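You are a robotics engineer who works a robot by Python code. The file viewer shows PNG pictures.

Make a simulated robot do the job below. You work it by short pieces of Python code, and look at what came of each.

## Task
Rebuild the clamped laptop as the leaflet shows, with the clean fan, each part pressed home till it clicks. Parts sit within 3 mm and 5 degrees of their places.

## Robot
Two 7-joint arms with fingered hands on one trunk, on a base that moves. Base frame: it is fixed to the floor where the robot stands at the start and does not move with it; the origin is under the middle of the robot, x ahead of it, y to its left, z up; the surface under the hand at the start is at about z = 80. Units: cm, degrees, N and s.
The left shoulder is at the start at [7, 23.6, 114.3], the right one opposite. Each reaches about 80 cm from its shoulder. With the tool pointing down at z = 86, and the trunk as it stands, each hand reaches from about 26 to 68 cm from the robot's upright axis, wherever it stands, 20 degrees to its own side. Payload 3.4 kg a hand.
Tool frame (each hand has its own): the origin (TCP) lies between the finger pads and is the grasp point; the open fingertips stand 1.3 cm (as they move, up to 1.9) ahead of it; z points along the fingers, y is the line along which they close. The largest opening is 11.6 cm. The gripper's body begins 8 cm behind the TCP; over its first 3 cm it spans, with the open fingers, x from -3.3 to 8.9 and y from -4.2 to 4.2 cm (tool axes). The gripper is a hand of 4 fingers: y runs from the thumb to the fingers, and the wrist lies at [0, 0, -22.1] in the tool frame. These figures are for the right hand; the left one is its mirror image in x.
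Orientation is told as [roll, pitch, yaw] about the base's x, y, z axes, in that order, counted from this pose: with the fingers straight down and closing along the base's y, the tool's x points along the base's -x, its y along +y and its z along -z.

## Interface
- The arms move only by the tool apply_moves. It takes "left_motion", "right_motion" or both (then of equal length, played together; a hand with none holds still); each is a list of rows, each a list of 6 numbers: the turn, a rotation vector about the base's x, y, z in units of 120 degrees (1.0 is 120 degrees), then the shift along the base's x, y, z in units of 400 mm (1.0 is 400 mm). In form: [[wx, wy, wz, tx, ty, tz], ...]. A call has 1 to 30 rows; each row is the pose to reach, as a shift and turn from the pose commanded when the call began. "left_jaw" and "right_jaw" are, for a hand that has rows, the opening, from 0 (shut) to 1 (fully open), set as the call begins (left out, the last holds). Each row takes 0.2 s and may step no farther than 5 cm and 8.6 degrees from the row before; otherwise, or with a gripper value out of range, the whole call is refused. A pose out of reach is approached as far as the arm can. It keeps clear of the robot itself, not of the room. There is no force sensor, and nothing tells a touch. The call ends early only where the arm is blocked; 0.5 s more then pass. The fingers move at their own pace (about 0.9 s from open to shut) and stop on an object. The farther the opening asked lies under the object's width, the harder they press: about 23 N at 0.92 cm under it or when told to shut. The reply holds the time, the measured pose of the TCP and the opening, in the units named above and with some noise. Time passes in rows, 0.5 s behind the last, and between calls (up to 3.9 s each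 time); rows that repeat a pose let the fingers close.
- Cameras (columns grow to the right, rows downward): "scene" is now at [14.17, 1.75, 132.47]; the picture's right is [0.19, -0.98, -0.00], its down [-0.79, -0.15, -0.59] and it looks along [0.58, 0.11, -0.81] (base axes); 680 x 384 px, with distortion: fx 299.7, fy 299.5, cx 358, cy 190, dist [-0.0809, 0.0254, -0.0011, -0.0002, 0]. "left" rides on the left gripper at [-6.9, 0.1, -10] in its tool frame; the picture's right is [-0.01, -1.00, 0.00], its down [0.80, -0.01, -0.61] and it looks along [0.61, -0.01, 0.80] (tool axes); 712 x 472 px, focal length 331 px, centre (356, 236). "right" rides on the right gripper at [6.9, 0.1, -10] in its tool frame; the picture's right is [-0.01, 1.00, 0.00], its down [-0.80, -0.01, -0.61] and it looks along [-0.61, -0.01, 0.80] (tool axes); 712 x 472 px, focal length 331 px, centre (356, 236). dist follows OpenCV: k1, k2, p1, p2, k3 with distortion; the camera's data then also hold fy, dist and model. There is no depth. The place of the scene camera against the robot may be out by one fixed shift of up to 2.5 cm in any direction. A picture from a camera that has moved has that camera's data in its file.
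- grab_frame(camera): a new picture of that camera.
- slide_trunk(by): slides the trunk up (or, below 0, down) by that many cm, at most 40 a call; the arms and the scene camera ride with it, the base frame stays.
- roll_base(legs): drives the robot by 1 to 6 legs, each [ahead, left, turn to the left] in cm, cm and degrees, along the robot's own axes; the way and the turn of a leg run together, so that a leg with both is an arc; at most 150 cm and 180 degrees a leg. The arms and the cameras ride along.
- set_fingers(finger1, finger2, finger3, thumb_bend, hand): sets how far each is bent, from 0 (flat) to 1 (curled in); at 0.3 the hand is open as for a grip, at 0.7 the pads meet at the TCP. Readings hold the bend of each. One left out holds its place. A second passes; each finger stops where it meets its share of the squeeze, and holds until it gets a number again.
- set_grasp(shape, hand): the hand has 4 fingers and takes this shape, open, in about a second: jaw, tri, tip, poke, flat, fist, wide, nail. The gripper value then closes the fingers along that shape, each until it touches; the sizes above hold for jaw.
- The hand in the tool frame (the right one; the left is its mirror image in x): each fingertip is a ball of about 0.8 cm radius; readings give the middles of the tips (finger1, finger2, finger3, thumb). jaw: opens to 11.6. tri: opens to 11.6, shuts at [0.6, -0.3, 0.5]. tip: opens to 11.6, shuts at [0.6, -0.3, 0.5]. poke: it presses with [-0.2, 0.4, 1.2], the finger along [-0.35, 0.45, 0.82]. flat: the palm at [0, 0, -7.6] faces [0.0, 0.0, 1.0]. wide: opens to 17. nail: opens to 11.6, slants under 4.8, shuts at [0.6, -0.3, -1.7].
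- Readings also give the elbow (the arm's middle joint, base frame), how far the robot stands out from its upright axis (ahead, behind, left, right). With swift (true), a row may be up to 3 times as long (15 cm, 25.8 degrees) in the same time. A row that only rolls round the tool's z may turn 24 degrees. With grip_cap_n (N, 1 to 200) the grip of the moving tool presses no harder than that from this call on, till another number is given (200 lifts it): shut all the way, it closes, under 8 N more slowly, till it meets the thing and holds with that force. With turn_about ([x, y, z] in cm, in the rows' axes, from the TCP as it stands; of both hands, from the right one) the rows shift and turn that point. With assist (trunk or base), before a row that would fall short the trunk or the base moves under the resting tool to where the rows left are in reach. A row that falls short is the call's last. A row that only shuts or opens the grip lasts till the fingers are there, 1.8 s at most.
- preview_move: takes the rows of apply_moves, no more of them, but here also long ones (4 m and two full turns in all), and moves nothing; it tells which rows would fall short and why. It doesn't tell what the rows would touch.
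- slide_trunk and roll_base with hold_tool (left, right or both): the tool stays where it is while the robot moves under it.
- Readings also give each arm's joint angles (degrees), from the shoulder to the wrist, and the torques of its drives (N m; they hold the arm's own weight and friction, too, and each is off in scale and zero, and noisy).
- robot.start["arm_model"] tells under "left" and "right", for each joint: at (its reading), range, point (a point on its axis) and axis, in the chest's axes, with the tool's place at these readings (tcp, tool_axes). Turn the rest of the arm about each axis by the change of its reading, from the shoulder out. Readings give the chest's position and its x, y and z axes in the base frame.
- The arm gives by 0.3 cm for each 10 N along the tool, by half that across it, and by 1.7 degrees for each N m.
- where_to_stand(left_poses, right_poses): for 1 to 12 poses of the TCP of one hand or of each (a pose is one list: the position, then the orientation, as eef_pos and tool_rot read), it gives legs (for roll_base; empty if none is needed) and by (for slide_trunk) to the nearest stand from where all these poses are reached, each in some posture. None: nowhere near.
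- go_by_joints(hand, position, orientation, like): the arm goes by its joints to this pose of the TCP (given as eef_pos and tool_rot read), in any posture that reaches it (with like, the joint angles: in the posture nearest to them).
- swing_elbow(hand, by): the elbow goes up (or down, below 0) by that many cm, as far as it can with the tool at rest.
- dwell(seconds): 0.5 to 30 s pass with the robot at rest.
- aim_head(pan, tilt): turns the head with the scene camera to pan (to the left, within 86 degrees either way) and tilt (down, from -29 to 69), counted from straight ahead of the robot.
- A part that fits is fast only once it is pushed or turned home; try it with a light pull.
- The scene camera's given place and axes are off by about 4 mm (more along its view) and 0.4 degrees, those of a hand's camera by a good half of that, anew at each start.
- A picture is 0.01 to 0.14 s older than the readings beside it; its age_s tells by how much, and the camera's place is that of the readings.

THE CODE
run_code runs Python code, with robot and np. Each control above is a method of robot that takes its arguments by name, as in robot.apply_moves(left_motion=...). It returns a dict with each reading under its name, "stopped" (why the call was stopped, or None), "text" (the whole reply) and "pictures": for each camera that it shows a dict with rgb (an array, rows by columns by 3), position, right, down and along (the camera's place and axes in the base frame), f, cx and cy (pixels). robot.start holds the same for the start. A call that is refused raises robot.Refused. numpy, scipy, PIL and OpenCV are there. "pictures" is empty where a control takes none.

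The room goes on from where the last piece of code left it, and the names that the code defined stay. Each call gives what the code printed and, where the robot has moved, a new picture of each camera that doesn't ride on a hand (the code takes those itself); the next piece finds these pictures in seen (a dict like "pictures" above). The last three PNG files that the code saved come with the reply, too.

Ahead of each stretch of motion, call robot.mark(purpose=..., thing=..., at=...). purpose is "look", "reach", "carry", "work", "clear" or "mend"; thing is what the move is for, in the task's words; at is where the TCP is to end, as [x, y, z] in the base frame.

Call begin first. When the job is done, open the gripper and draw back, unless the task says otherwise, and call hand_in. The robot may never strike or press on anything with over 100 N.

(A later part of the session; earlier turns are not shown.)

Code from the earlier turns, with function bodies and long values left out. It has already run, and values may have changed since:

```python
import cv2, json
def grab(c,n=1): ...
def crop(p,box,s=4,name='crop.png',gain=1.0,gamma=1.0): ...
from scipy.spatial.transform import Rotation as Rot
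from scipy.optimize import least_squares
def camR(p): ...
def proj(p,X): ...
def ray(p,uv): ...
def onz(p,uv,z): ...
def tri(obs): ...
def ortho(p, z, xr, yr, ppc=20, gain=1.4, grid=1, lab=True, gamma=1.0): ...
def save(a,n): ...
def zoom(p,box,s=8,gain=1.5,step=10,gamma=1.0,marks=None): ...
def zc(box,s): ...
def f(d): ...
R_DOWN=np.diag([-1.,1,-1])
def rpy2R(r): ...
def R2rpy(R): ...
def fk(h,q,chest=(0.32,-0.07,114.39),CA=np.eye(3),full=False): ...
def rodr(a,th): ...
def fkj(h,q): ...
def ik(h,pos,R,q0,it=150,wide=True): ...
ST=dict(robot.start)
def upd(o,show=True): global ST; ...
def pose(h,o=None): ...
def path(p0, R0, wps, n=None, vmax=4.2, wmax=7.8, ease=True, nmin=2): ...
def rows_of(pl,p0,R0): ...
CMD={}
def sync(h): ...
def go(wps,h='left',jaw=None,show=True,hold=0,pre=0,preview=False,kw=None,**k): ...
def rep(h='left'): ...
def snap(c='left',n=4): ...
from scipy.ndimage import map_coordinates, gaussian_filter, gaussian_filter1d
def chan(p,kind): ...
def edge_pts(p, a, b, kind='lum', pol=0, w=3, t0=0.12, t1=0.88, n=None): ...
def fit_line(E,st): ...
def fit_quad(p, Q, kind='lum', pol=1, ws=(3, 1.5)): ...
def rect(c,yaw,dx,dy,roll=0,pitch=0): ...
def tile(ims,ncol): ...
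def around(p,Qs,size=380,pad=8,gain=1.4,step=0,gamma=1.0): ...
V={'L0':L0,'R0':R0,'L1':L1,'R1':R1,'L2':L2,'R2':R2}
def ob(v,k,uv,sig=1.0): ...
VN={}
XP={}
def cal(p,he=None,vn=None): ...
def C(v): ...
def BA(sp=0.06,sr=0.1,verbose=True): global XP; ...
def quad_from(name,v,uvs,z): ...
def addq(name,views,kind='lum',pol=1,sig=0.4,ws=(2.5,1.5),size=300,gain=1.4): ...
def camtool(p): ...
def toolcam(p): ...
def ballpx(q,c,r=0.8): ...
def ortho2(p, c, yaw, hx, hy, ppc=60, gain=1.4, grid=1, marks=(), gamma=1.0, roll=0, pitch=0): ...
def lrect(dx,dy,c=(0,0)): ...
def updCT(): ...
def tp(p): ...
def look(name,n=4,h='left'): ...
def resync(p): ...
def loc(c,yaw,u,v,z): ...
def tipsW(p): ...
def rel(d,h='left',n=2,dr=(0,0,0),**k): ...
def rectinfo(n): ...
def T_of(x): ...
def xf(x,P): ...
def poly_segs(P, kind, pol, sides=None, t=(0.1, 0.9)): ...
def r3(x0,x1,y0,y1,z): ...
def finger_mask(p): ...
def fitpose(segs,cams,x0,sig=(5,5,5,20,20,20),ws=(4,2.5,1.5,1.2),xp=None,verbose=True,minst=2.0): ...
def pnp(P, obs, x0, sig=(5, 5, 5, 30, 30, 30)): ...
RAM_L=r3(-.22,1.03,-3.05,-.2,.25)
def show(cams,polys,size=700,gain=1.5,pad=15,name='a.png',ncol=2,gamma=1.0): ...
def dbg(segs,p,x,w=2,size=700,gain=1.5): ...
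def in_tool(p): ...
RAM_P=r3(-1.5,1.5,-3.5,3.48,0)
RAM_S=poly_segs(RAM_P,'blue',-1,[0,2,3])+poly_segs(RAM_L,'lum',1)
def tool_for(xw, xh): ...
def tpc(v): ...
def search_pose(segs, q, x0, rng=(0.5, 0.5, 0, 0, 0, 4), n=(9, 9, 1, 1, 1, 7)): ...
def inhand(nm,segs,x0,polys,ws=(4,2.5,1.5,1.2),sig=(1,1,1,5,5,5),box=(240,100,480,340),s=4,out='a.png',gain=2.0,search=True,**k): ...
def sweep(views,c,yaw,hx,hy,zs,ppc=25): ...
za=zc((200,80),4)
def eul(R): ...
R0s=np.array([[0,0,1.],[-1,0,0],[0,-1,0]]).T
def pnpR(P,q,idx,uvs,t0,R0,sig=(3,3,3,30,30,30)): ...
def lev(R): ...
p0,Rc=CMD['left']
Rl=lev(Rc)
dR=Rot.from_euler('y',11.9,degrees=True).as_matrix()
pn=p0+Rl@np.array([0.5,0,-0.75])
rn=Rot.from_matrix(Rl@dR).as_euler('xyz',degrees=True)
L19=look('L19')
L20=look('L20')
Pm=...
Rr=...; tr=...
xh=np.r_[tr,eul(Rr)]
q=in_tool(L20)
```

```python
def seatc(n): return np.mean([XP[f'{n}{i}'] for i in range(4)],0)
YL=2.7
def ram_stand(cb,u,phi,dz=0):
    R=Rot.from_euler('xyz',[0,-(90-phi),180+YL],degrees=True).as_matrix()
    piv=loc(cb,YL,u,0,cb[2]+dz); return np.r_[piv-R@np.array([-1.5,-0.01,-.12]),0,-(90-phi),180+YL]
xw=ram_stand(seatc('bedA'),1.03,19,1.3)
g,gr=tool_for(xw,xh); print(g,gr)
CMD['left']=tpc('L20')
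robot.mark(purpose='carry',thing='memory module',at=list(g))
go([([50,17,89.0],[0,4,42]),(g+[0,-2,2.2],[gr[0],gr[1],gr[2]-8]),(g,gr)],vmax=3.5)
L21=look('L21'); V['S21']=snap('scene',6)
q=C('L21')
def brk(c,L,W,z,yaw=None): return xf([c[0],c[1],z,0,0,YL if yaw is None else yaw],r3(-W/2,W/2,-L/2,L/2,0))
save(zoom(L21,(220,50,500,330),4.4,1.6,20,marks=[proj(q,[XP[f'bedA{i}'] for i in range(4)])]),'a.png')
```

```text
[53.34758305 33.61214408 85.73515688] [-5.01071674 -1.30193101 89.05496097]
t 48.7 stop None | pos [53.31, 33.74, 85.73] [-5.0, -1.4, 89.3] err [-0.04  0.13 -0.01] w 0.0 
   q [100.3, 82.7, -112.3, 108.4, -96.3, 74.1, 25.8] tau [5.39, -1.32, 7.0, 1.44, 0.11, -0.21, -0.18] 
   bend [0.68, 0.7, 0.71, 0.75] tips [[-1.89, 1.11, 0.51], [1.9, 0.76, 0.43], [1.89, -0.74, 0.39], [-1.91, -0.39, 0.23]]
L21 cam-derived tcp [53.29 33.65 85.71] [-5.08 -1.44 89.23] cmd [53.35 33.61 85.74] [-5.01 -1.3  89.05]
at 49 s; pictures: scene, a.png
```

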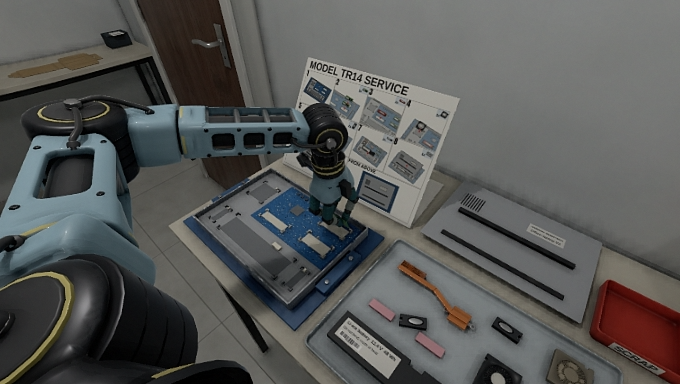

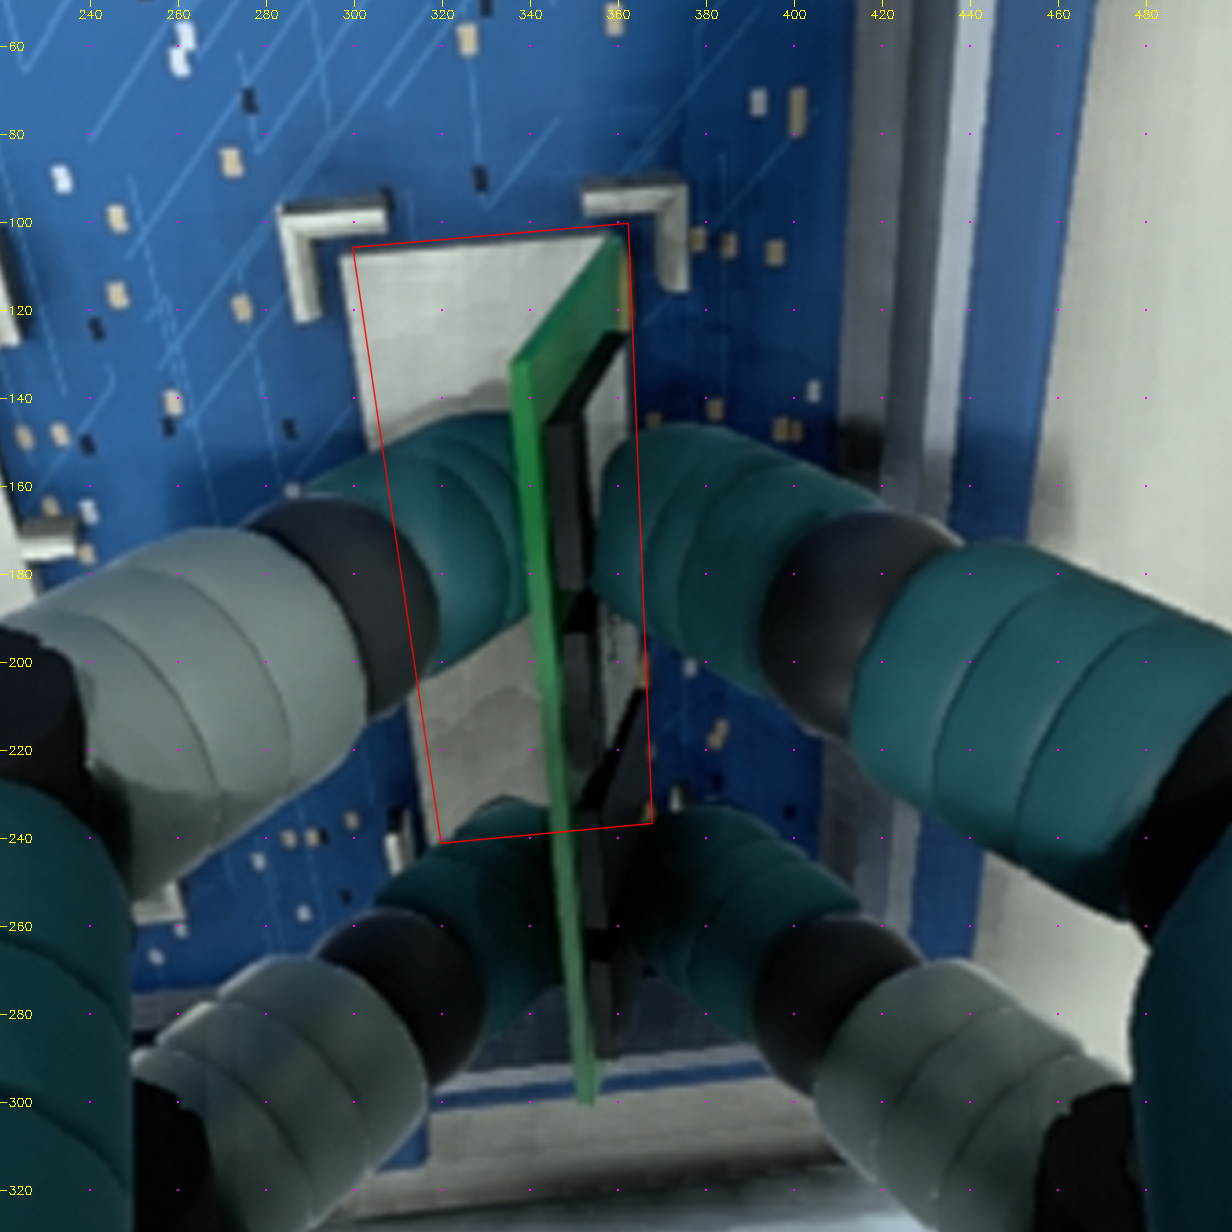

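```python
ZB=81.88
LC=np.array([46.0,44.0])  # a point on the laptop; local axes turned by YL
def board_ok(X):
    # inside the blue board, and off beds, brackets, chip
    ok=(X[:,0]>43.6)&(X[:,0]<55.8)&(X[:,1]>29.0)&(X[:,1]<50.5)
    for n,hx,hy in (('bedA',2.2,4.1),('bedB',2.2,4.1),('bedS',1.9,4.6)):
        d=(X[:,:2]-seatc(n)[:2])@Rot.from_euler('z',YL,degrees=True).as_matrix()[:2,:2]
        ok&=~((np.abs(d[:,0])<hx)&(np.abs(d[:,1])<hy))
    return ok
def patch(q,c,h,ppc=30):
    a=ortho2(q,c,0,h,h,ppc,1,0).astype(np.float32)[...,0]; return gaussian_filter(a,1.0)
def visible(q,X,r=0.6):
    fm=finger_mask(q) if q['name']!='scene' else None; H,W=q['rgb'].shape[:2]
    U=proj(q,X+np.array([[0,0,0],[r,r,0],[-r,r,0],[r,-r,0],[-r,-r,0]]))
    if (U<2).any() or (U[:,0]>W-3).any() or (U[:,1]>H-3).any(): return False
    c=q['rgb'][U[:,1].astype(int),U[:,0].astype(int)]
    return (c[:,2]>1.25*c[:,1]).sum()>=4
def reloc(v,refs=('L8',),step=0.6,h=.45,verbose=True,sp=.1,sr=.1):
    G=np.array([[x,y,ZB] for x in np.arange(43.6,56,step) for y in np.arange(29,51,step)]); G=G[board_ok(G)]
    for it in range(2):
        q=C(v); P=[];U=[]; m=.35 if it==0 else .15
        for rv in refs:
            qr=C(rv)
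            for X in G:
                if not(visible(q,X,h) and visible(qr,X,h)): continue
                a=patch(qr,X,h)
                if a.std()<3: continue
                b=patch(q,X,h+m); r=cv2.matchTemplate(b,a,cv2.TM_CCOEFF_NORMED); i,j=np.unravel_index(r.argmax(),r.shape)
                if r[i,j]<.75 or not(0<i<r.shape[0]-1 and 0<j<r.shape[1]-1): continue
                di=.5*(r[i-1,j]-r[i+1,j])/(r[i-1,j]-2*r[i,j]+r[i+1,j]); dj=.5*(r[i,j-1]-r[i,j+1])/(r[i,j-1]-2*r[i,j]+r[i,j+1])
                d=-np.array([i+di-(r.shape[0]-1)/2,j+dj-(r.shape[1]-1)/2,0])/30
                P.append(X); U.append(proj(q,X+d))
        P=np.array(P);U=np.array(U)
        if len(P)<3: print('reloc: too few',len(P)); return
        def f(x):
            e=(proj(cal(V[v],None,x),P)-U).ravel()/.5; return np.r_[np.sign(e)*np.sqrt(np.log1p(e*e)),x/np.array([sp]*3+[sr]*3)]
        res=least_squares(f,VN.get(v,np.zeros(6))); VN[v]=res.x
    if verbose: print('reloc',v,len(P),VN[v].round(3),'sd',np.sqrt(np.diag(np.linalg.inv(res.jac.T@res.jac))).round(3),'med px',np.median(np.abs(proj(C(v),P)-U)).round(2))
reloc('L21')
z21=zc((220,50),4.4)
Rr,tr=pnpR(Pm,in_tool(L21),[0,1,2,3,4,5,7,8,9],np.array([z21(528,363),z21(510,364),z21(595,1104),z21(577,1104),z21(614,234),z21(628,234),z21(612,1057),z21(625,333),z21(644,690)]),[0,0,-1],R0s); xh=np.r_[tr,eul(Rr)]
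def world_of(v,xh):
    t,R=tpc(v); Rl=lev(R); Rh,th=T_of(xh); return np.r_[t+Rl@th,eul(Rl@Rh)]
def inseat(P,c): return (np.atleast_2d(P)-c)@Rot.from_euler('z',YL,degrees=True).as_matrix()
print(inseat(xf(world_of('L21',xh),RAM_P-[0,0,.12]),seatc('bedA')).round(2))
q=C('L21'); cA=seatc('bedA')
save(zoom(L21,(260,70,420,270),6,1.6,20,marks=[proj(q,[XP[f'bedA{i}'] for i in range(4)]),proj(q,brk(cA,7.06,3.1,82.3)),proj(q,brk(cA,7.5,3.54,82.42))]),'a.png')
```

```text
reloc L21 22 [ 0.125  0.059 -0.013  0.011 -0.029  0.024] sd [0.024 0.023 0.023 0.09  0.087 0.057] med px 0.07
t [ 0.09  0.18 -0.84] rot [-12.9   0.3   3.6] sd [0.02 0.01 0.03 0.29 0.25 0.13] res [-0.2  0.2 -0.1 -0.2 -1.3  0.3 -0.1 -0.1 -0.9  0.2 -0.8  0.2  0.9  0.4  1.9  0.4  0.7 -1.5]
[[ 0.16 -3.38  4.07]
 [ 0.15  3.6   4.12]
 [ 1.08  3.62  1.27]
 [ 1.09 -3.36  1.22]]
at 49 s; pictures: a.png
```

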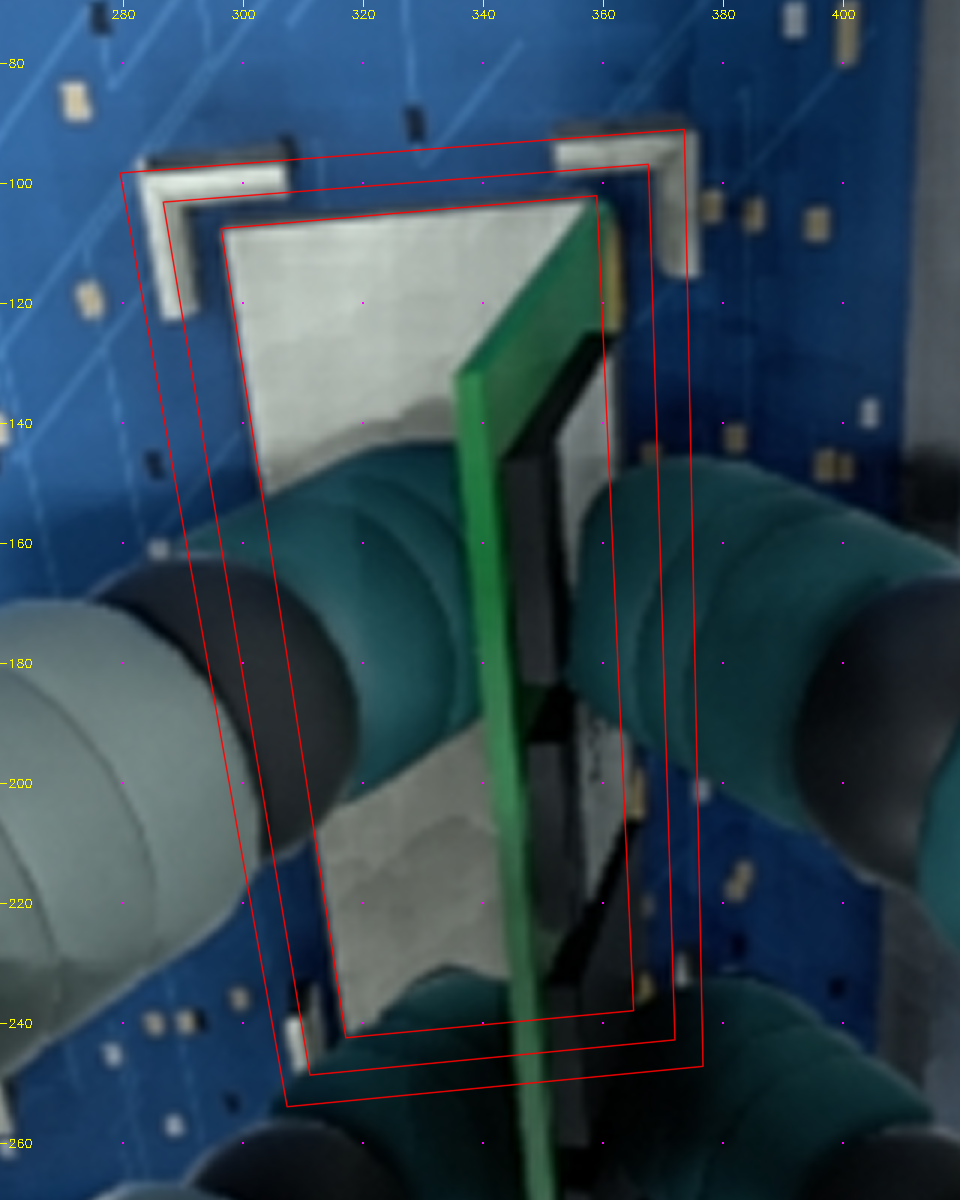

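```python
def lap(du,dv,dz): return loc([0,0],YL,du,dv,dz)
p0,Rc=CMD['left']; r0=R2rpy(Rc)
go([(p0+lap(-.05,-.13,-.6),r0),(p0+lap(-.05,-.13,-1.2),r0)],n=3,ease=False)
L22=look('L22'); reloc('L22',('L8','L21'))
print(inseat(xf(world_of('L22',xh),RAM_P-[0,0,.12]),seatc('bedA')).round(2))
q=C('L22'); qt=in_tool(L22)
save(zoom(L22,(260,70,420,310),5,1.6,20,marks=[proj(q,[XP[f'bedA{i}'] for i in range(4)]),proj(qt,xf(xh,RAM_P-[0,0,.12]))]),'a.png')
```

```text
t 49.6 stop None | pos [53.28, 33.52, 84.66] [-5.2, -1.3, 89.3] err [-0.02  0.04  0.12] w 0.0 
   q [98.9, 82.2, -112.8, 108.3, -97.0, 72.3, 26.4] tau [4.02, -1.09, 5.17, 2.2, 0.53, -0.39, -0.27] 
   bend [0.68, 0.7, 0.71, 0.75] tips [[-1.89, 1.11, 0.51], [1.89, 0.84, 0.39], [1.89, -0.74, 0.39], [-1.91, -0.39, 0.23]]
L22 cam-derived tcp [53.31 33.42 84.69] [-5.17 -1.33 89.21] cmd [53.3  33.48 84.54] [-5.01 -1.3  89.05]
reloc L22 87 [ 0.027  0.073 -0.06   0.044 -0.021  0.043] sd [0.017 0.017 0.011 0.074 0.071 0.029] med px 0.07
[[ 0.07 -3.59  3.01]
 [ 0.07  3.39  3.05]
 [ 1.    3.41  0.2 ]
 [ 1.01 -3.57  0.16]]
at 50 s; pictures: scene, a.png
```

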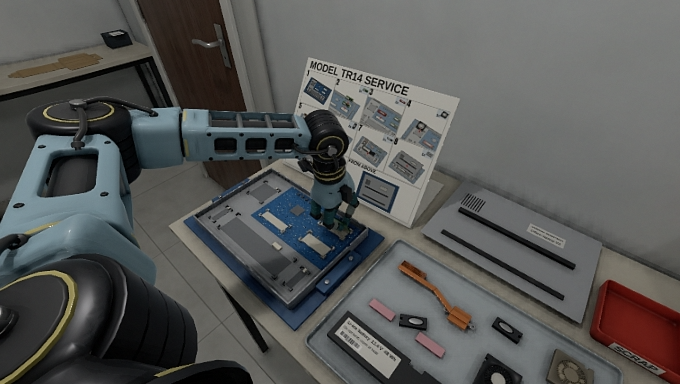

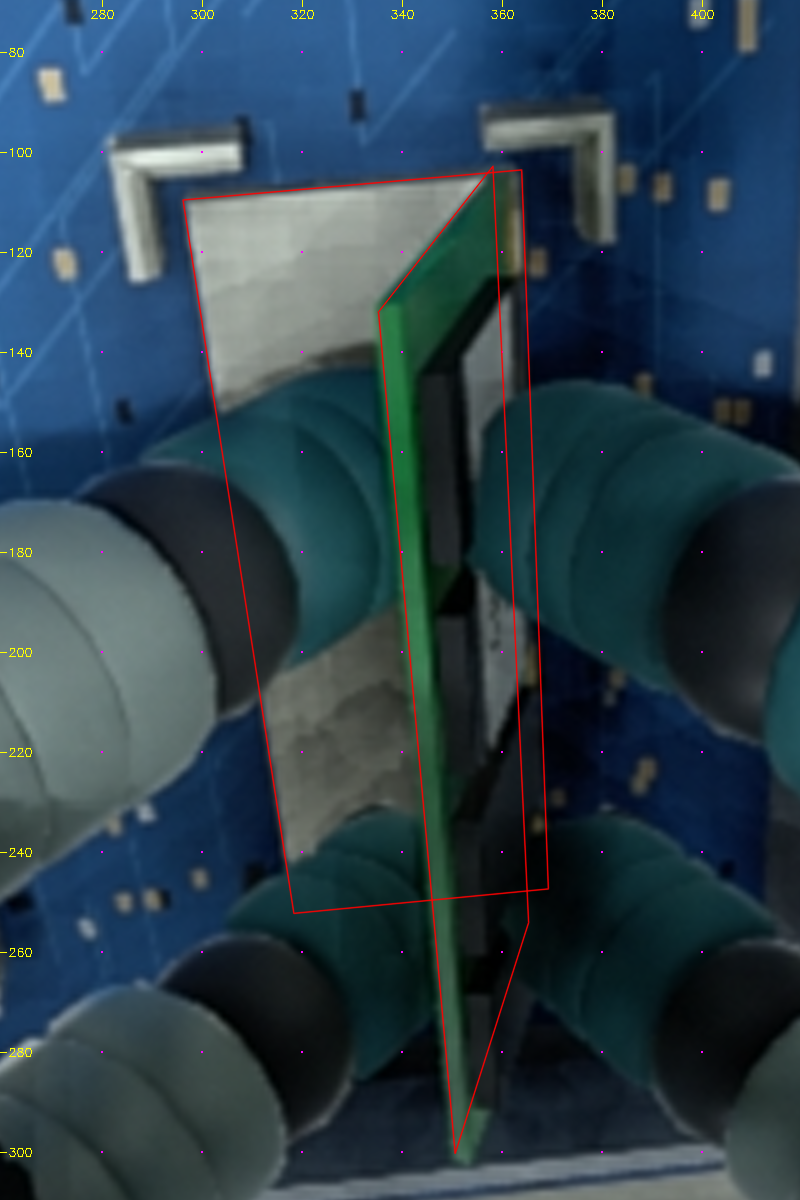

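```python
rel(lap(0.03,0.11,0.0),n=1)
L23=look('L23'); reloc('L23',('L8','L21'))
print(inseat(xf(world_of('L23',xh),RAM_P-[0,0,.12]),seatc('bedA')).round(2))
q=C('L23'); qt=in_tool(L23)
save(zoom(L23,(260,70,420,310),5,1.6,20,marks=[proj(q,[XP[f'bedA{i}'] for i in range(4)]),proj(qt,xf(xh,RAM_P-[0,0,.12]))]),'a.png')
```

```text
t 50.0 stop None | pos [53.31, 33.57, 84.62] [-5.2, -1.3, 89.4] err [-0.02 -0.02  0.08] w 0.0 
   q [98.8, 82.2, -112.8, 108.1, -96.9, 72.1, 26.2] tau [4.37, -0.72, 5.68, 1.77, 0.23, -0.29, -0.31] 
   bend [0.68, 0.7, 0.71, 0.75] tips [[-1.89, 1.11, 0.51], [1.89, 0.84, 0.39], [1.89, -0.74, 0.39], [-1.91, -0.39, 0.23]]
L23 cam-derived tcp [53.34 33.55 84.58] [-5.2  -1.32 89.34] cmd [53.33 33.59 84.54] [-5.01 -1.3  89.05]
reloc L23 86 [ 0.022  0.004 -0.006 -0.049 -0.024 -0.059] sd [0.017 0.016 0.012 0.073 0.072 0.029] med px 0.08
[[ 0.09 -3.54  2.96]
 [ 0.08  3.44  2.99]
 [ 1.01  3.45  0.14]
 [ 1.03 -3.53  0.11]]
at 50 s; pictures: scene, a.png
```

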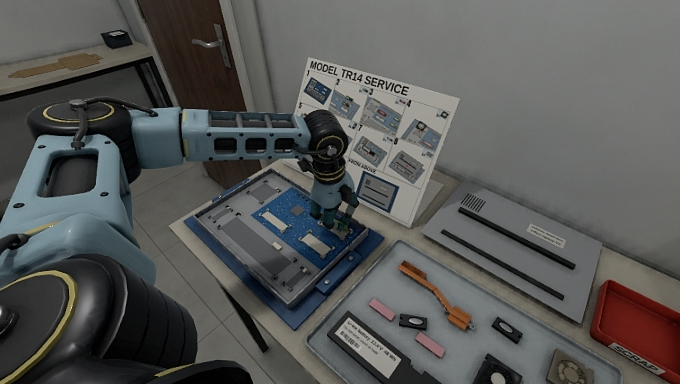

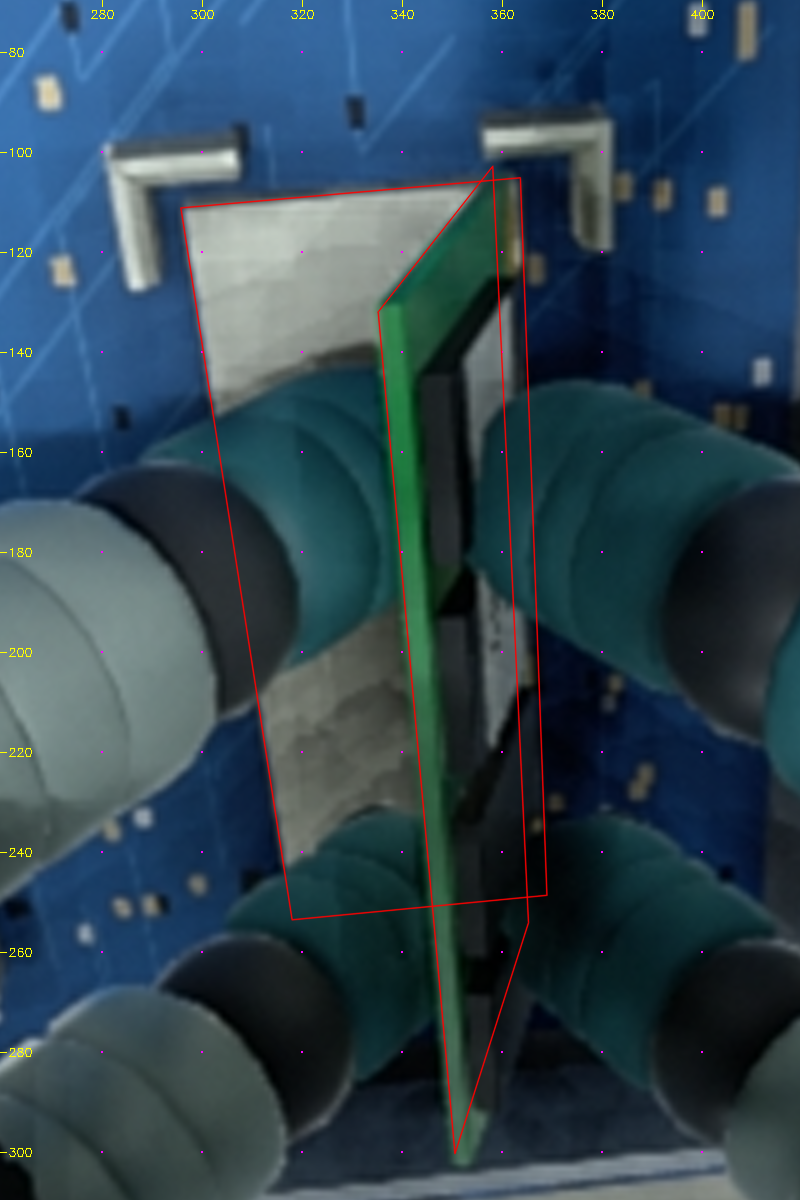

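```python
rel(lap(0.02,0.07,-0.02),n=1)
upd(robot.set_fingers(finger1=0.47,finger2=0.47,finger3=0.66,thumb_bend=0.66,hand='left'),False); rep()
L24=look('L24')
save(zoom(L24,(220,60,460,320),4.4,1.6,20),'a.png')
```

```text
t 50.6 stop None | pos [53.37, 33.72, 84.45] [-5.1, -1.3, 89.3] err [ 0.02  0.06 -0.07] w 0.0 
   q [98.7, 82.1, -112.9, 108.0, -96.9, 72.0, 26.1] tau [5.74, -1.14, 6.05, 1.66, -0.08, -0.17, -0.21] 
   bend [0.68, 0.7, 0.71, 0.75] tips [[-1.89, 1.11, 0.51], [1.89, 0.84, 0.39], [1.89, -0.74, 0.39], [-1.91, -0.39, 0.23]]
t 52.0 stop None | pos [53.36, 33.76, 84.43] [-5.1, -1.5, 89.4] err [ 0.01  0.1  -0.09] w 3.87 
   q [98.7, 82.1, -112.9, 108.0, -97.1, 72.0, 26.2] tau [5.65, -0.69, 6.79, 1.5, 0.12, -0.21, -0.26] 
   bend [0.48, 0.49, 0.66, 0.66] tips [[-1.85, 4.01, 0.51], [1.94, 3.87, 0.45], [1.91, -1.39, 0.53], [-1.93, -1.4, 0.49]]
L24 cam-derived tcp [53.34 33.57 84.43] [-5.04 -1.39 89.33] cmd [53.35 33.66 84.52] [-5.01 -1.3  89.05]
at 52 s; pictures: scene, a.png
```

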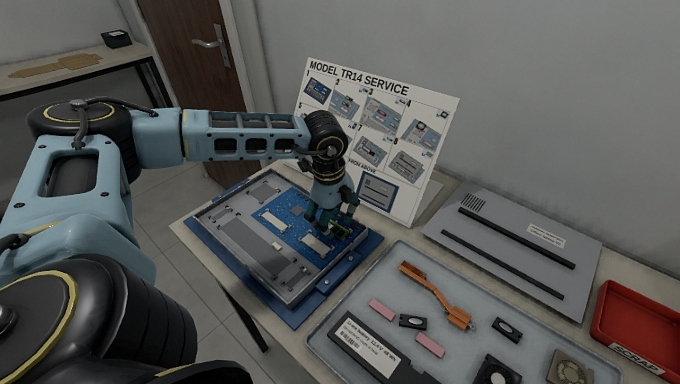

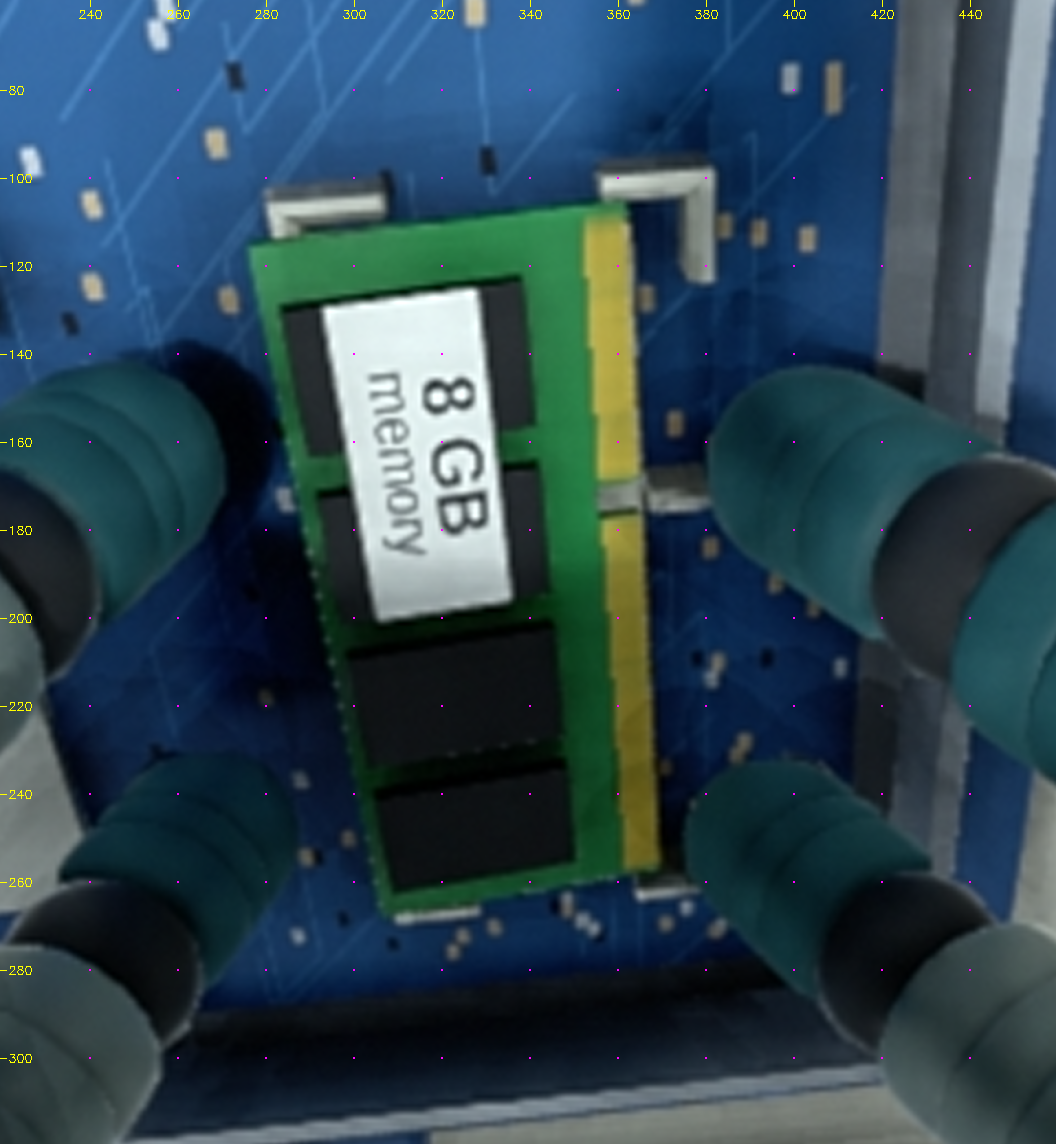

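```python
reloc('L24',('L8','L21'))
def seatpose(v,segs,x0,c,**k):
    q=C(v); x=fitpose(segs,[q],search_pose(segs,q,x0,**k) if k is not None else x0,sig=(1,1,1,4,4,4)); print('in seat frame',inseat(x[:3],c).round(2),'tilt',x[3:5].round(1),'yaw',(x[5]-YL).round(2)); return x
xs=seatpose('L24',RAM_S,np.r_[cA+lap(-.42,0,.3),0,-5,182.7],cA)
t,R=tpc('L24'); T=inseat(t+L24['tips']@R.T,cA); print(T.round(2))
```

```text
reloc L24 77 [ 0.049  0.08  -0.009 -0.004 -0.065 -0.043] sd [0.016 0.016 0.011 0.073 0.069 0.029] med px 0.09
pose [ 52.344  33.592  82.373   1.608  -0.809 184.292] sd [0.004 0.016 0.034 0.289 0.64  0.15 ] n 257 rms 0.43
in seat frame [[-0.26 -0.08  0.24]] tilt [ 1.6 -0.8] yaw 181.59
[[-3.04  2.03  1.47]
 [-3.13 -1.76  1.45]
 [ 2.11 -2.05  1.84]
 [ 2.34  1.78  1.97]]
at 52 s; pictures: none, as the robot has not moved
```

```python
robot.mark(purpose='work',thing='memory module',at=[54.2,33.7,83.7])
p0,Rc=CMD['left']; r0=R2rpy(Rc)+[0,0,1.3]
go([(p0+lap(.25,0,-.75),r0),(p0+lap(.92,0,-.78),r0)],n=5,ease=False)
L25=look('L25'); reloc('L25',('L8','L21'))
t,R=tpc('L25'); print(inseat(t+L25['tips']@R.T,cA).round(2))
xs=seatpose('L25',RAM_S,np.r_[cA+lap(0,0,.15),0,0,182.7],cA)
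q=C('L25'); save(zoom(L25,(220,60,460,320),4.4,1.6,20,marks=[proj(q,xf(np.r_[cA+[0,0,.12],0,0,182.7],P)) for P in (RAM_P,RAM_L)]),'a.png')
```

```text
t 53.6 stop None | pos [54.25, 33.73, 83.74] [-5.0, -1.4, 90.5] err [-0.01  0.02  0.  ] w 3.94 
   q [97.3, 79.5, -113.3, 105.0, -96.7, 70.2, 27.1] tau [6.94, -1.41, 7.04, 1.76, -0.04, -0.36, -0.23] 
   bend [0.47, 0.47, 0.66, 0.66] tips [[-1.82, 4.07, 0.43], [1.85, 4.14, 0.45], [1.91, -1.39, 0.53], [-1.88, -1.35, 0.47]]
L25 cam-derived tcp [54.22 33.59 83.7 ] [-5.02 -1.45 90.46] cmd [54.26 33.71 83.74] [-5.01 -1.3  90.35]
reloc L25 69 [ 0.107  0.11  -0.005 -0.024 -0.006 -0.012] sd [0.015 0.016 0.011 0.076 0.066 0.03 ] med px 0.1
[[-2.21  1.92  0.83]
 [-2.42 -1.74  0.71]
 [ 3.09 -2.03  1.11]
 [ 3.19  1.76  1.26]]
pose [ 52.645  33.457  82.126   3.903  -0.136 182.013] sd [0.005 0.014 0.027 0.254 0.604 0.15 ] n 255 rms 0.46
in seat frame [[ 0.04 -0.23 -0.01]] tilt [ 3.9 -0.1] yaw 179.31
at 54 s; pictures: scene, a.png
```

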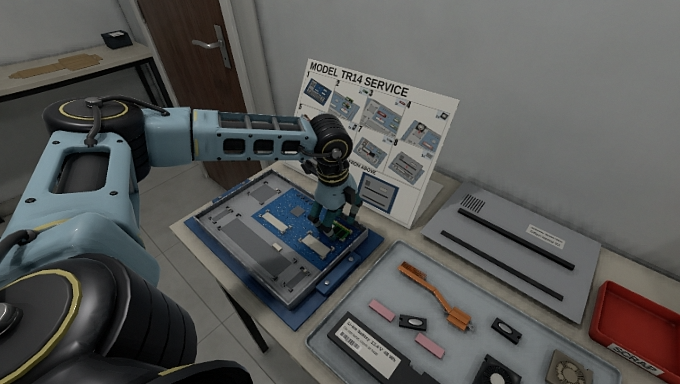

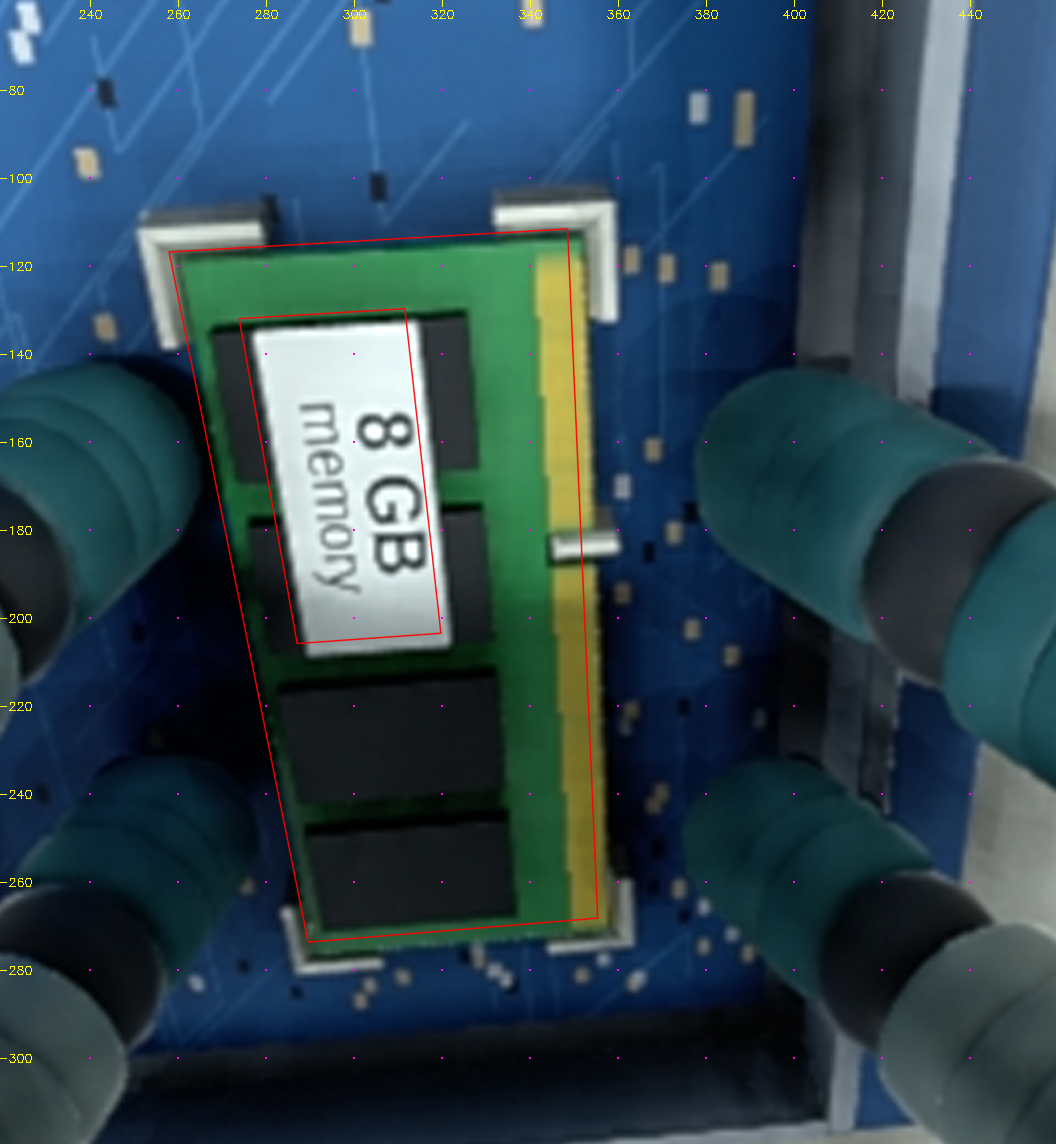

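```python
def force(h,o,o0):
    # rough outer force on the tool from the change of the joint torques
    _,_,_,J=fkj(h,o[h+'_joint angles']); dt=np.array(o[h+'_joint torques'])-np.array(o0[h+'_joint torques'])
    w=1/np.array([.5,.5,.4,.35,.12,.1,.06]); A=np.c_[J[:3].T/100,J[3:].T/20]
    A=np.vstack([A*w[:,None],np.diag([1/8,1/8,1/100,1/.2,1/.2,1/.1])]); x=np.linalg.lstsq(A,np.r_[-dt*w,np.zeros(6)],rcond=None)[0]; return x[:3].round(1)
CMD['left']=tpc('L25'); p0,Rc=CMD['left']
gp=cA+lap(-.25,0,0); gp[2]=84.6
robot.mark(purpose='work',thing='memory module',at=[gp[0],gp[1],83.8])
go([(p0+lap(-.3,0,.75),R2rpy(Rc)),(gp,[0,0,90+YL])],n=4,ease=False)
o0=upd(robot.set_fingers(finger1=0.7,finger2=0.7,finger3=0.7,thumb_bend=0.7,hand='left'),False); rep()
L26=look('L26'); reloc('L26',('L8','L21'))
q=C('L26'); save(zoom(L26,(220,60,500,320),4,1.6,20,marks=[proj(q,xf(np.r_[cA+[0,0,.12],0,0,182.7],P)) for P in (RAM_P,RAM_L)]),'a.png')
```

```text
t 55.1 stop None | pos [52.19, 33.65, 84.56] [0.1, -0.1, 92.6] err [-0.16 -0.02 -0.04] w 4.05 
   q [97.8, 80.4, -112.2, 104.9, -92.6, 75.7, 27.2] tau [5.86, -0.89, 6.8, 1.35, 0.21, -0.11, -0.23] 
   bend [0.47, 0.47, 0.66, 0.66] tips [[-1.82, 4.07, 0.43], [1.85, 4.14, 0.45], [1.91, -1.39, 0.53], [-1.78, -1.4, 0.41]]
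t 56.5 stop None | pos [52.15, 33.64, 84.61] [0.2, -0.1, 92.6] err [-0.2  -0.03  0.01] w 0.27 
   q [97.8, 80.4, -112.1, 105.0, -92.6, 75.9, 27.2] tau [6.22, -0.66, 6.75, 1.65, 0.1, -0.15, -0.25] 
   bend [0.69, 0.69, 0.7, 0.7] tips [[-1.87, 0.88, 0.5], [1.87, 0.84, 0.54], [1.89, -0.8, 0.51], [-1.8, -0.77, 0.57]]
L26 cam-derived tcp [52.3  33.66 84.56] [ 0.14 -0.03 92.76] cmd [52.35 33.67 84.6 ] [ 0.   0.  92.7]
reloc L26 88 [ 0.082 -0.01   0.033  0.001 -0.011 -0.059] sd [0.016 0.016 0.011 0.073 0.067 0.028] med px 0.09
at 57 s; pictures: scene, a.png
```

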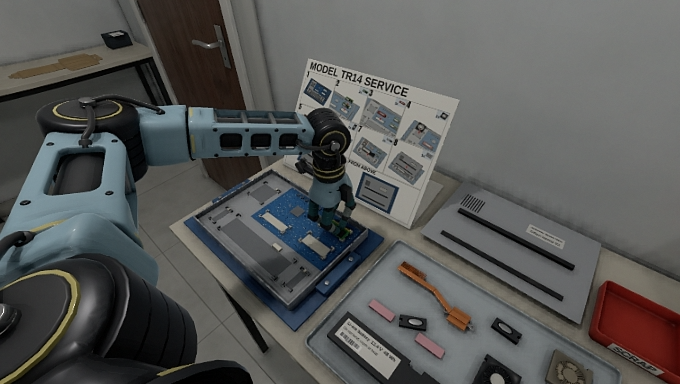

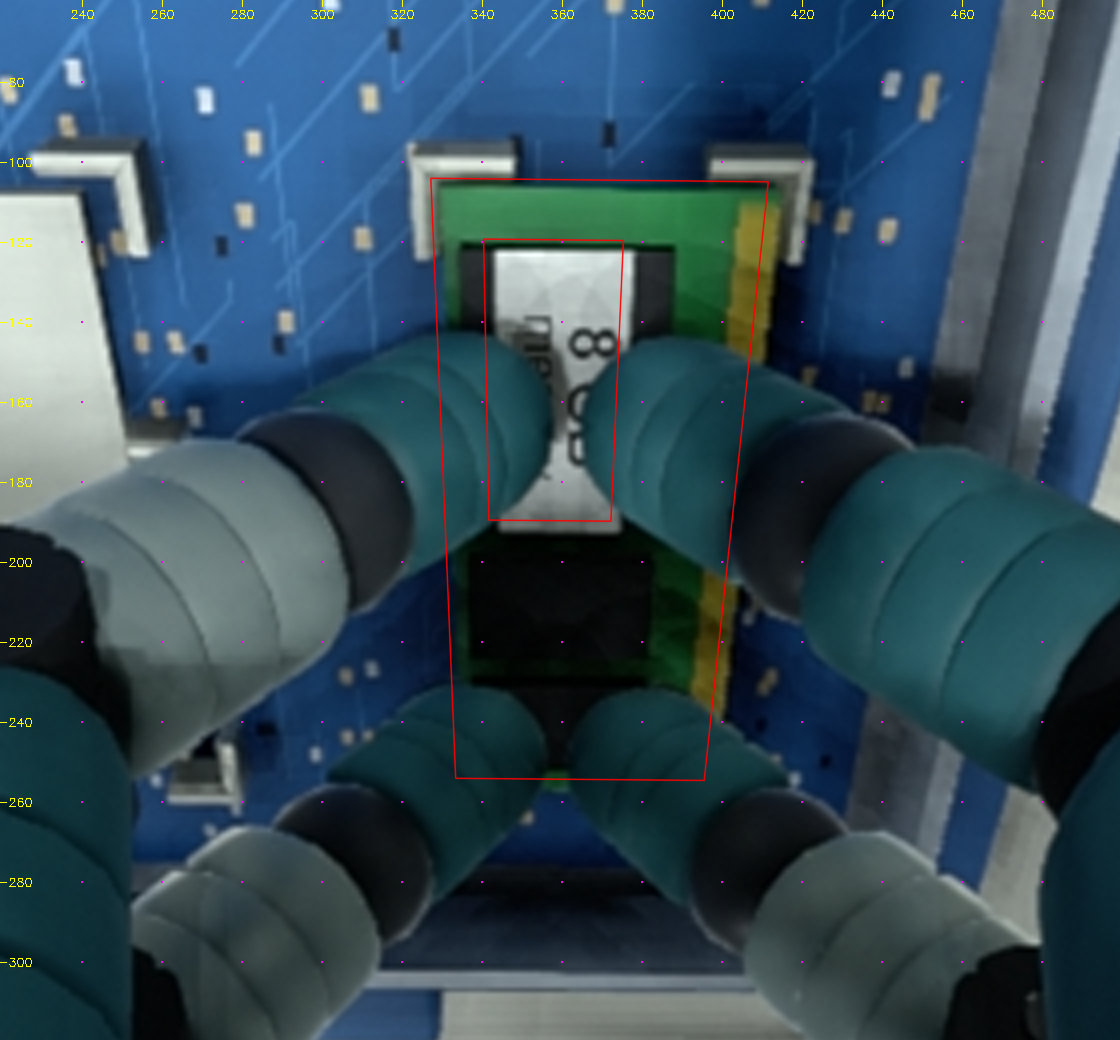

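```python
def labelpos(v,L,x0,c):
    q=C(v); x=fitpose(L,[q],x0,sig=(.5,.5,.001,.01,.01,2),ws=(4,2,1.5),verbose=False); print(v,'at fixed height:',inseat(x[:3],c).round(3),'yaw',(x[5]-YL).round(2)); return x
x26=labelpos('L26',RAM_S,np.r_[cA+lap(.09,-.08,.12),0,0,182.7],cA)
rel([0,0,-1.45],n=5,hold=1)
print('force',force('left',ST,o0))
L27=look('L27'); reloc('L27',('L8','L21')); print(tpc('L27')[0])
x27=labelpos('L27',RAM_S,x26,cA)
q=C('L27'); save(zoom(L27,(220,60,500,320),4,1.6,20,marks=[proj(q,xf(np.r_[cA+[0,0,.12],0,0,182.7],P)) for P in (RAM_P,RAM_L)]),'a.png')
```

```text
L26 at fixed height: [[ 0.174 -0.094  0.12 ]] yaw 181.68
t 58.1 stop None | pos [52.34, 33.78, 84.05] [-0.1, -0.2, 92.8] err [-0.01  0.11  0.9 ] w 0.14 
   q [96.6, 79.8, -112.3, 104.2, -93.0, 74.5, 27.2] tau [-1.36, -0.51, -0.63, 2.94, 0.79, -0.31, -0.2] 
   bend [0.7, 0.7, 0.7, 0.7] tips [[-1.88, 0.76, 0.35], [1.86, 0.73, 0.44], [1.93, -0.74, 0.45], [-1.89, -0.79, 0.53]]
force [ 1.2  3.1 22. ]
L27 cam-derived tcp [52.3  33.59 84.08] [-0.12 -0.22 92.67] cmd [52.35 33.67 83.15] [ 0.   0.  92.7]
reloc L27 80 [ 0.109  0.026 -0.114 -0.028 -0.058  0.024] sd [0.016 0.017 0.01  0.079 0.07  0.03 ] med px 0.09
[52.42188464 33.61351574 83.96965527]
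L27 at fixed height: [[ 0.074 -0.055  0.12 ]] yaw 179.45
at 58 s; pictures: scene, a.png
```

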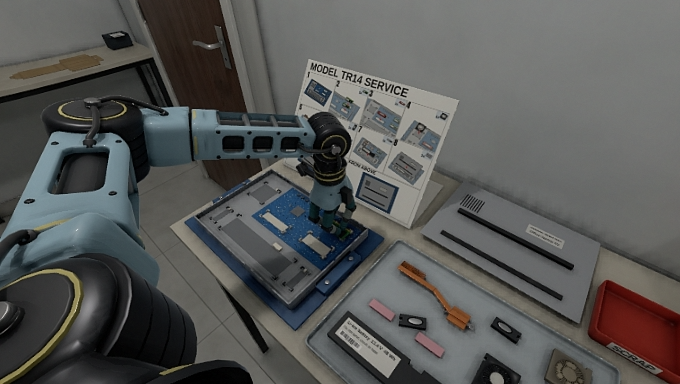

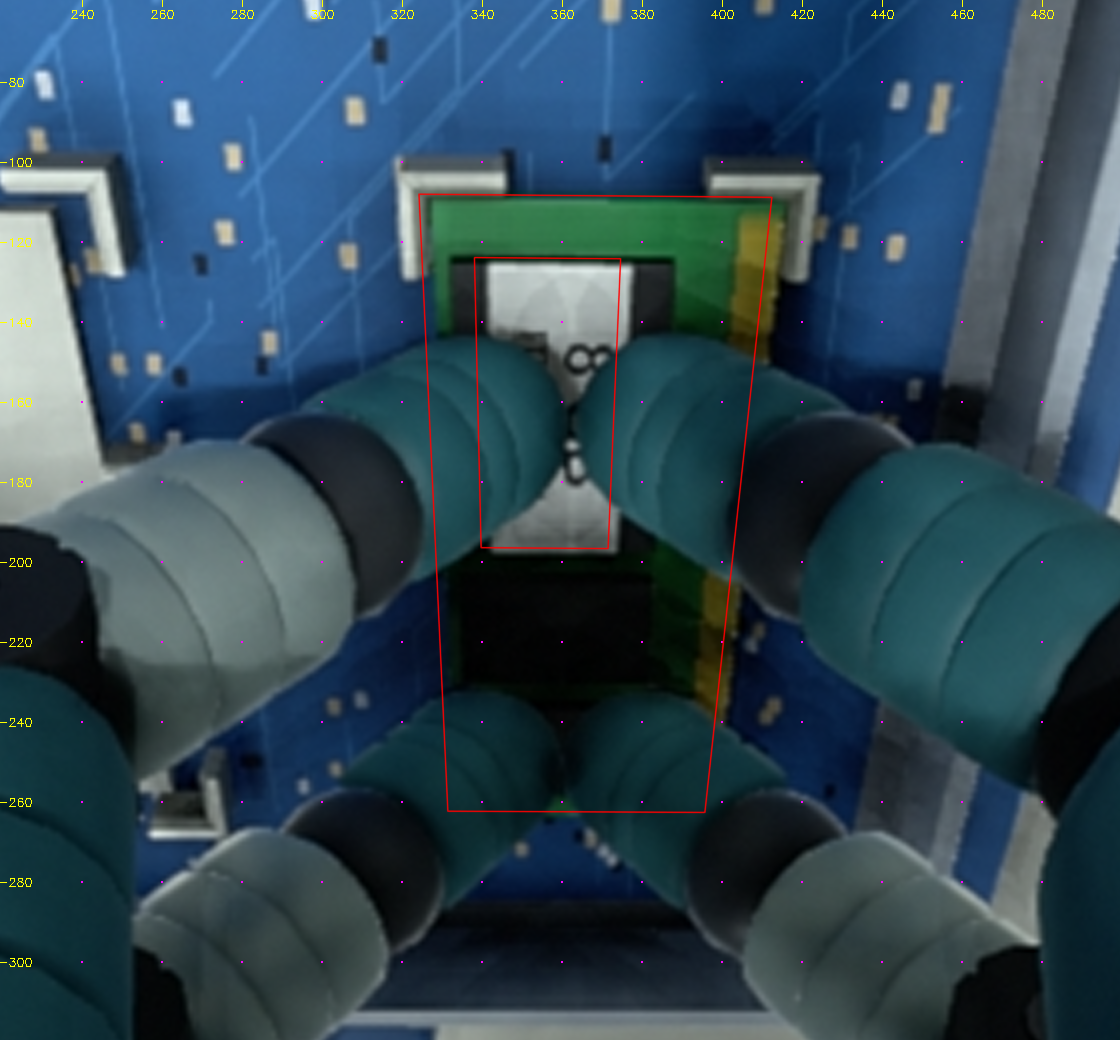

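```python
robot.mark(purpose='clear',thing='memory module',at=[52.3,33.6,85.3])
rel([0,0,2.1],n=3)
L28=look('L28'); reloc('L28',('L8','L21'))
def edgeoff(v,x,segs,w=5):
    # apparent offset (cm, outward) of each model edge in its own plane
    q=C(v); out=[]; R,t=T_of(x)
    for A,B,kind,pol,tt in segs:
        a,b=proj(q,xf(x,[A,B])); E,st=edge_pts(q,a,b,kind,pol,w,*tt)
        ok=st>3
        if q['name']!='scene' and len(E): ok&=~finger_mask(q)[np.round(E[:,1]).astype(int),np.round(E[:,0]).astype(int)]
        if ok.sum()<3: out.append(np.nan); continue
        E=E[ok]; st=st[ok]; E=E[st>=np.percentile(st,50)]
        X=(np.array([onz(q,e,xf(x,A)[2]) for e in E])-t)@R; d=(B-A)/np.linalg.norm(B-A); n=np.array([-d[1],d[0],0])
        out.append(np.median((X-A)@n))
    return np.round(out,3)
xn=np.r_[cA+lap(.08,0,.12),0,0,182.7]
for v in ('L25','L26','L27','L28'): print(v,edgeoff(v,xn,poly_segs(RAM_L,'lum',1)),tpc(v)[0].round(2))
save(tile([ortho2(C(v),cA+[0,0,.37],YL,2.4,4.4,80,gain=1.6,marks=[lrect(3,6.96,(.08,0))],gamma=.8) for v in ('L25','L26','L27','L28')],2),'a.png')
```

```text
t 59.2 stop None | pos [52.35, 33.81, 85.08] [0.3, -0.1, 92.7] err [ 0.    0.14 -0.17] w 0.09 
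   q [97.7, 80.7, -110.9, 105.1, -92.4, 76.9, 27.1] tau [6.4, -1.09, 6.64, 1.32, 0.18, -0.08, -0.24] 
   bend [0.7, 0.7, 0.7, 0.7] tips [[-1.88, 0.87, 0.5], [1.83, 0.79, 0.51], [1.92, -0.75, 0.45], [-1.79, -0.8, 0.37]]
L28 cam-derived tcp [52.3  33.69 85.18] [ 0.32 -0.09 92.69] cmd [52.35 33.67 85.25] [ 0.   0.  92.7]
reloc L28 86 [ 0.109 -0.011 -0.073 -0.021 -0.102 -0.012] sd [0.018 0.018 0.012 0.076 0.072 0.031] med px 0.09
L25 [ 0.    -0.101  0.     0.139] [54.33 33.7  83.69]
L26 [-0.018 -0.098  0.023  0.132] [52.38 33.66 84.59]
L27 [-0.026 -0.049  0.018  0.057] [52.42 33.62 83.97]
L28 [-0.038 -0.041  0.024  0.05 ] [52.42 33.67 85.11]
at 59 s; pictures: scene, a.png
```

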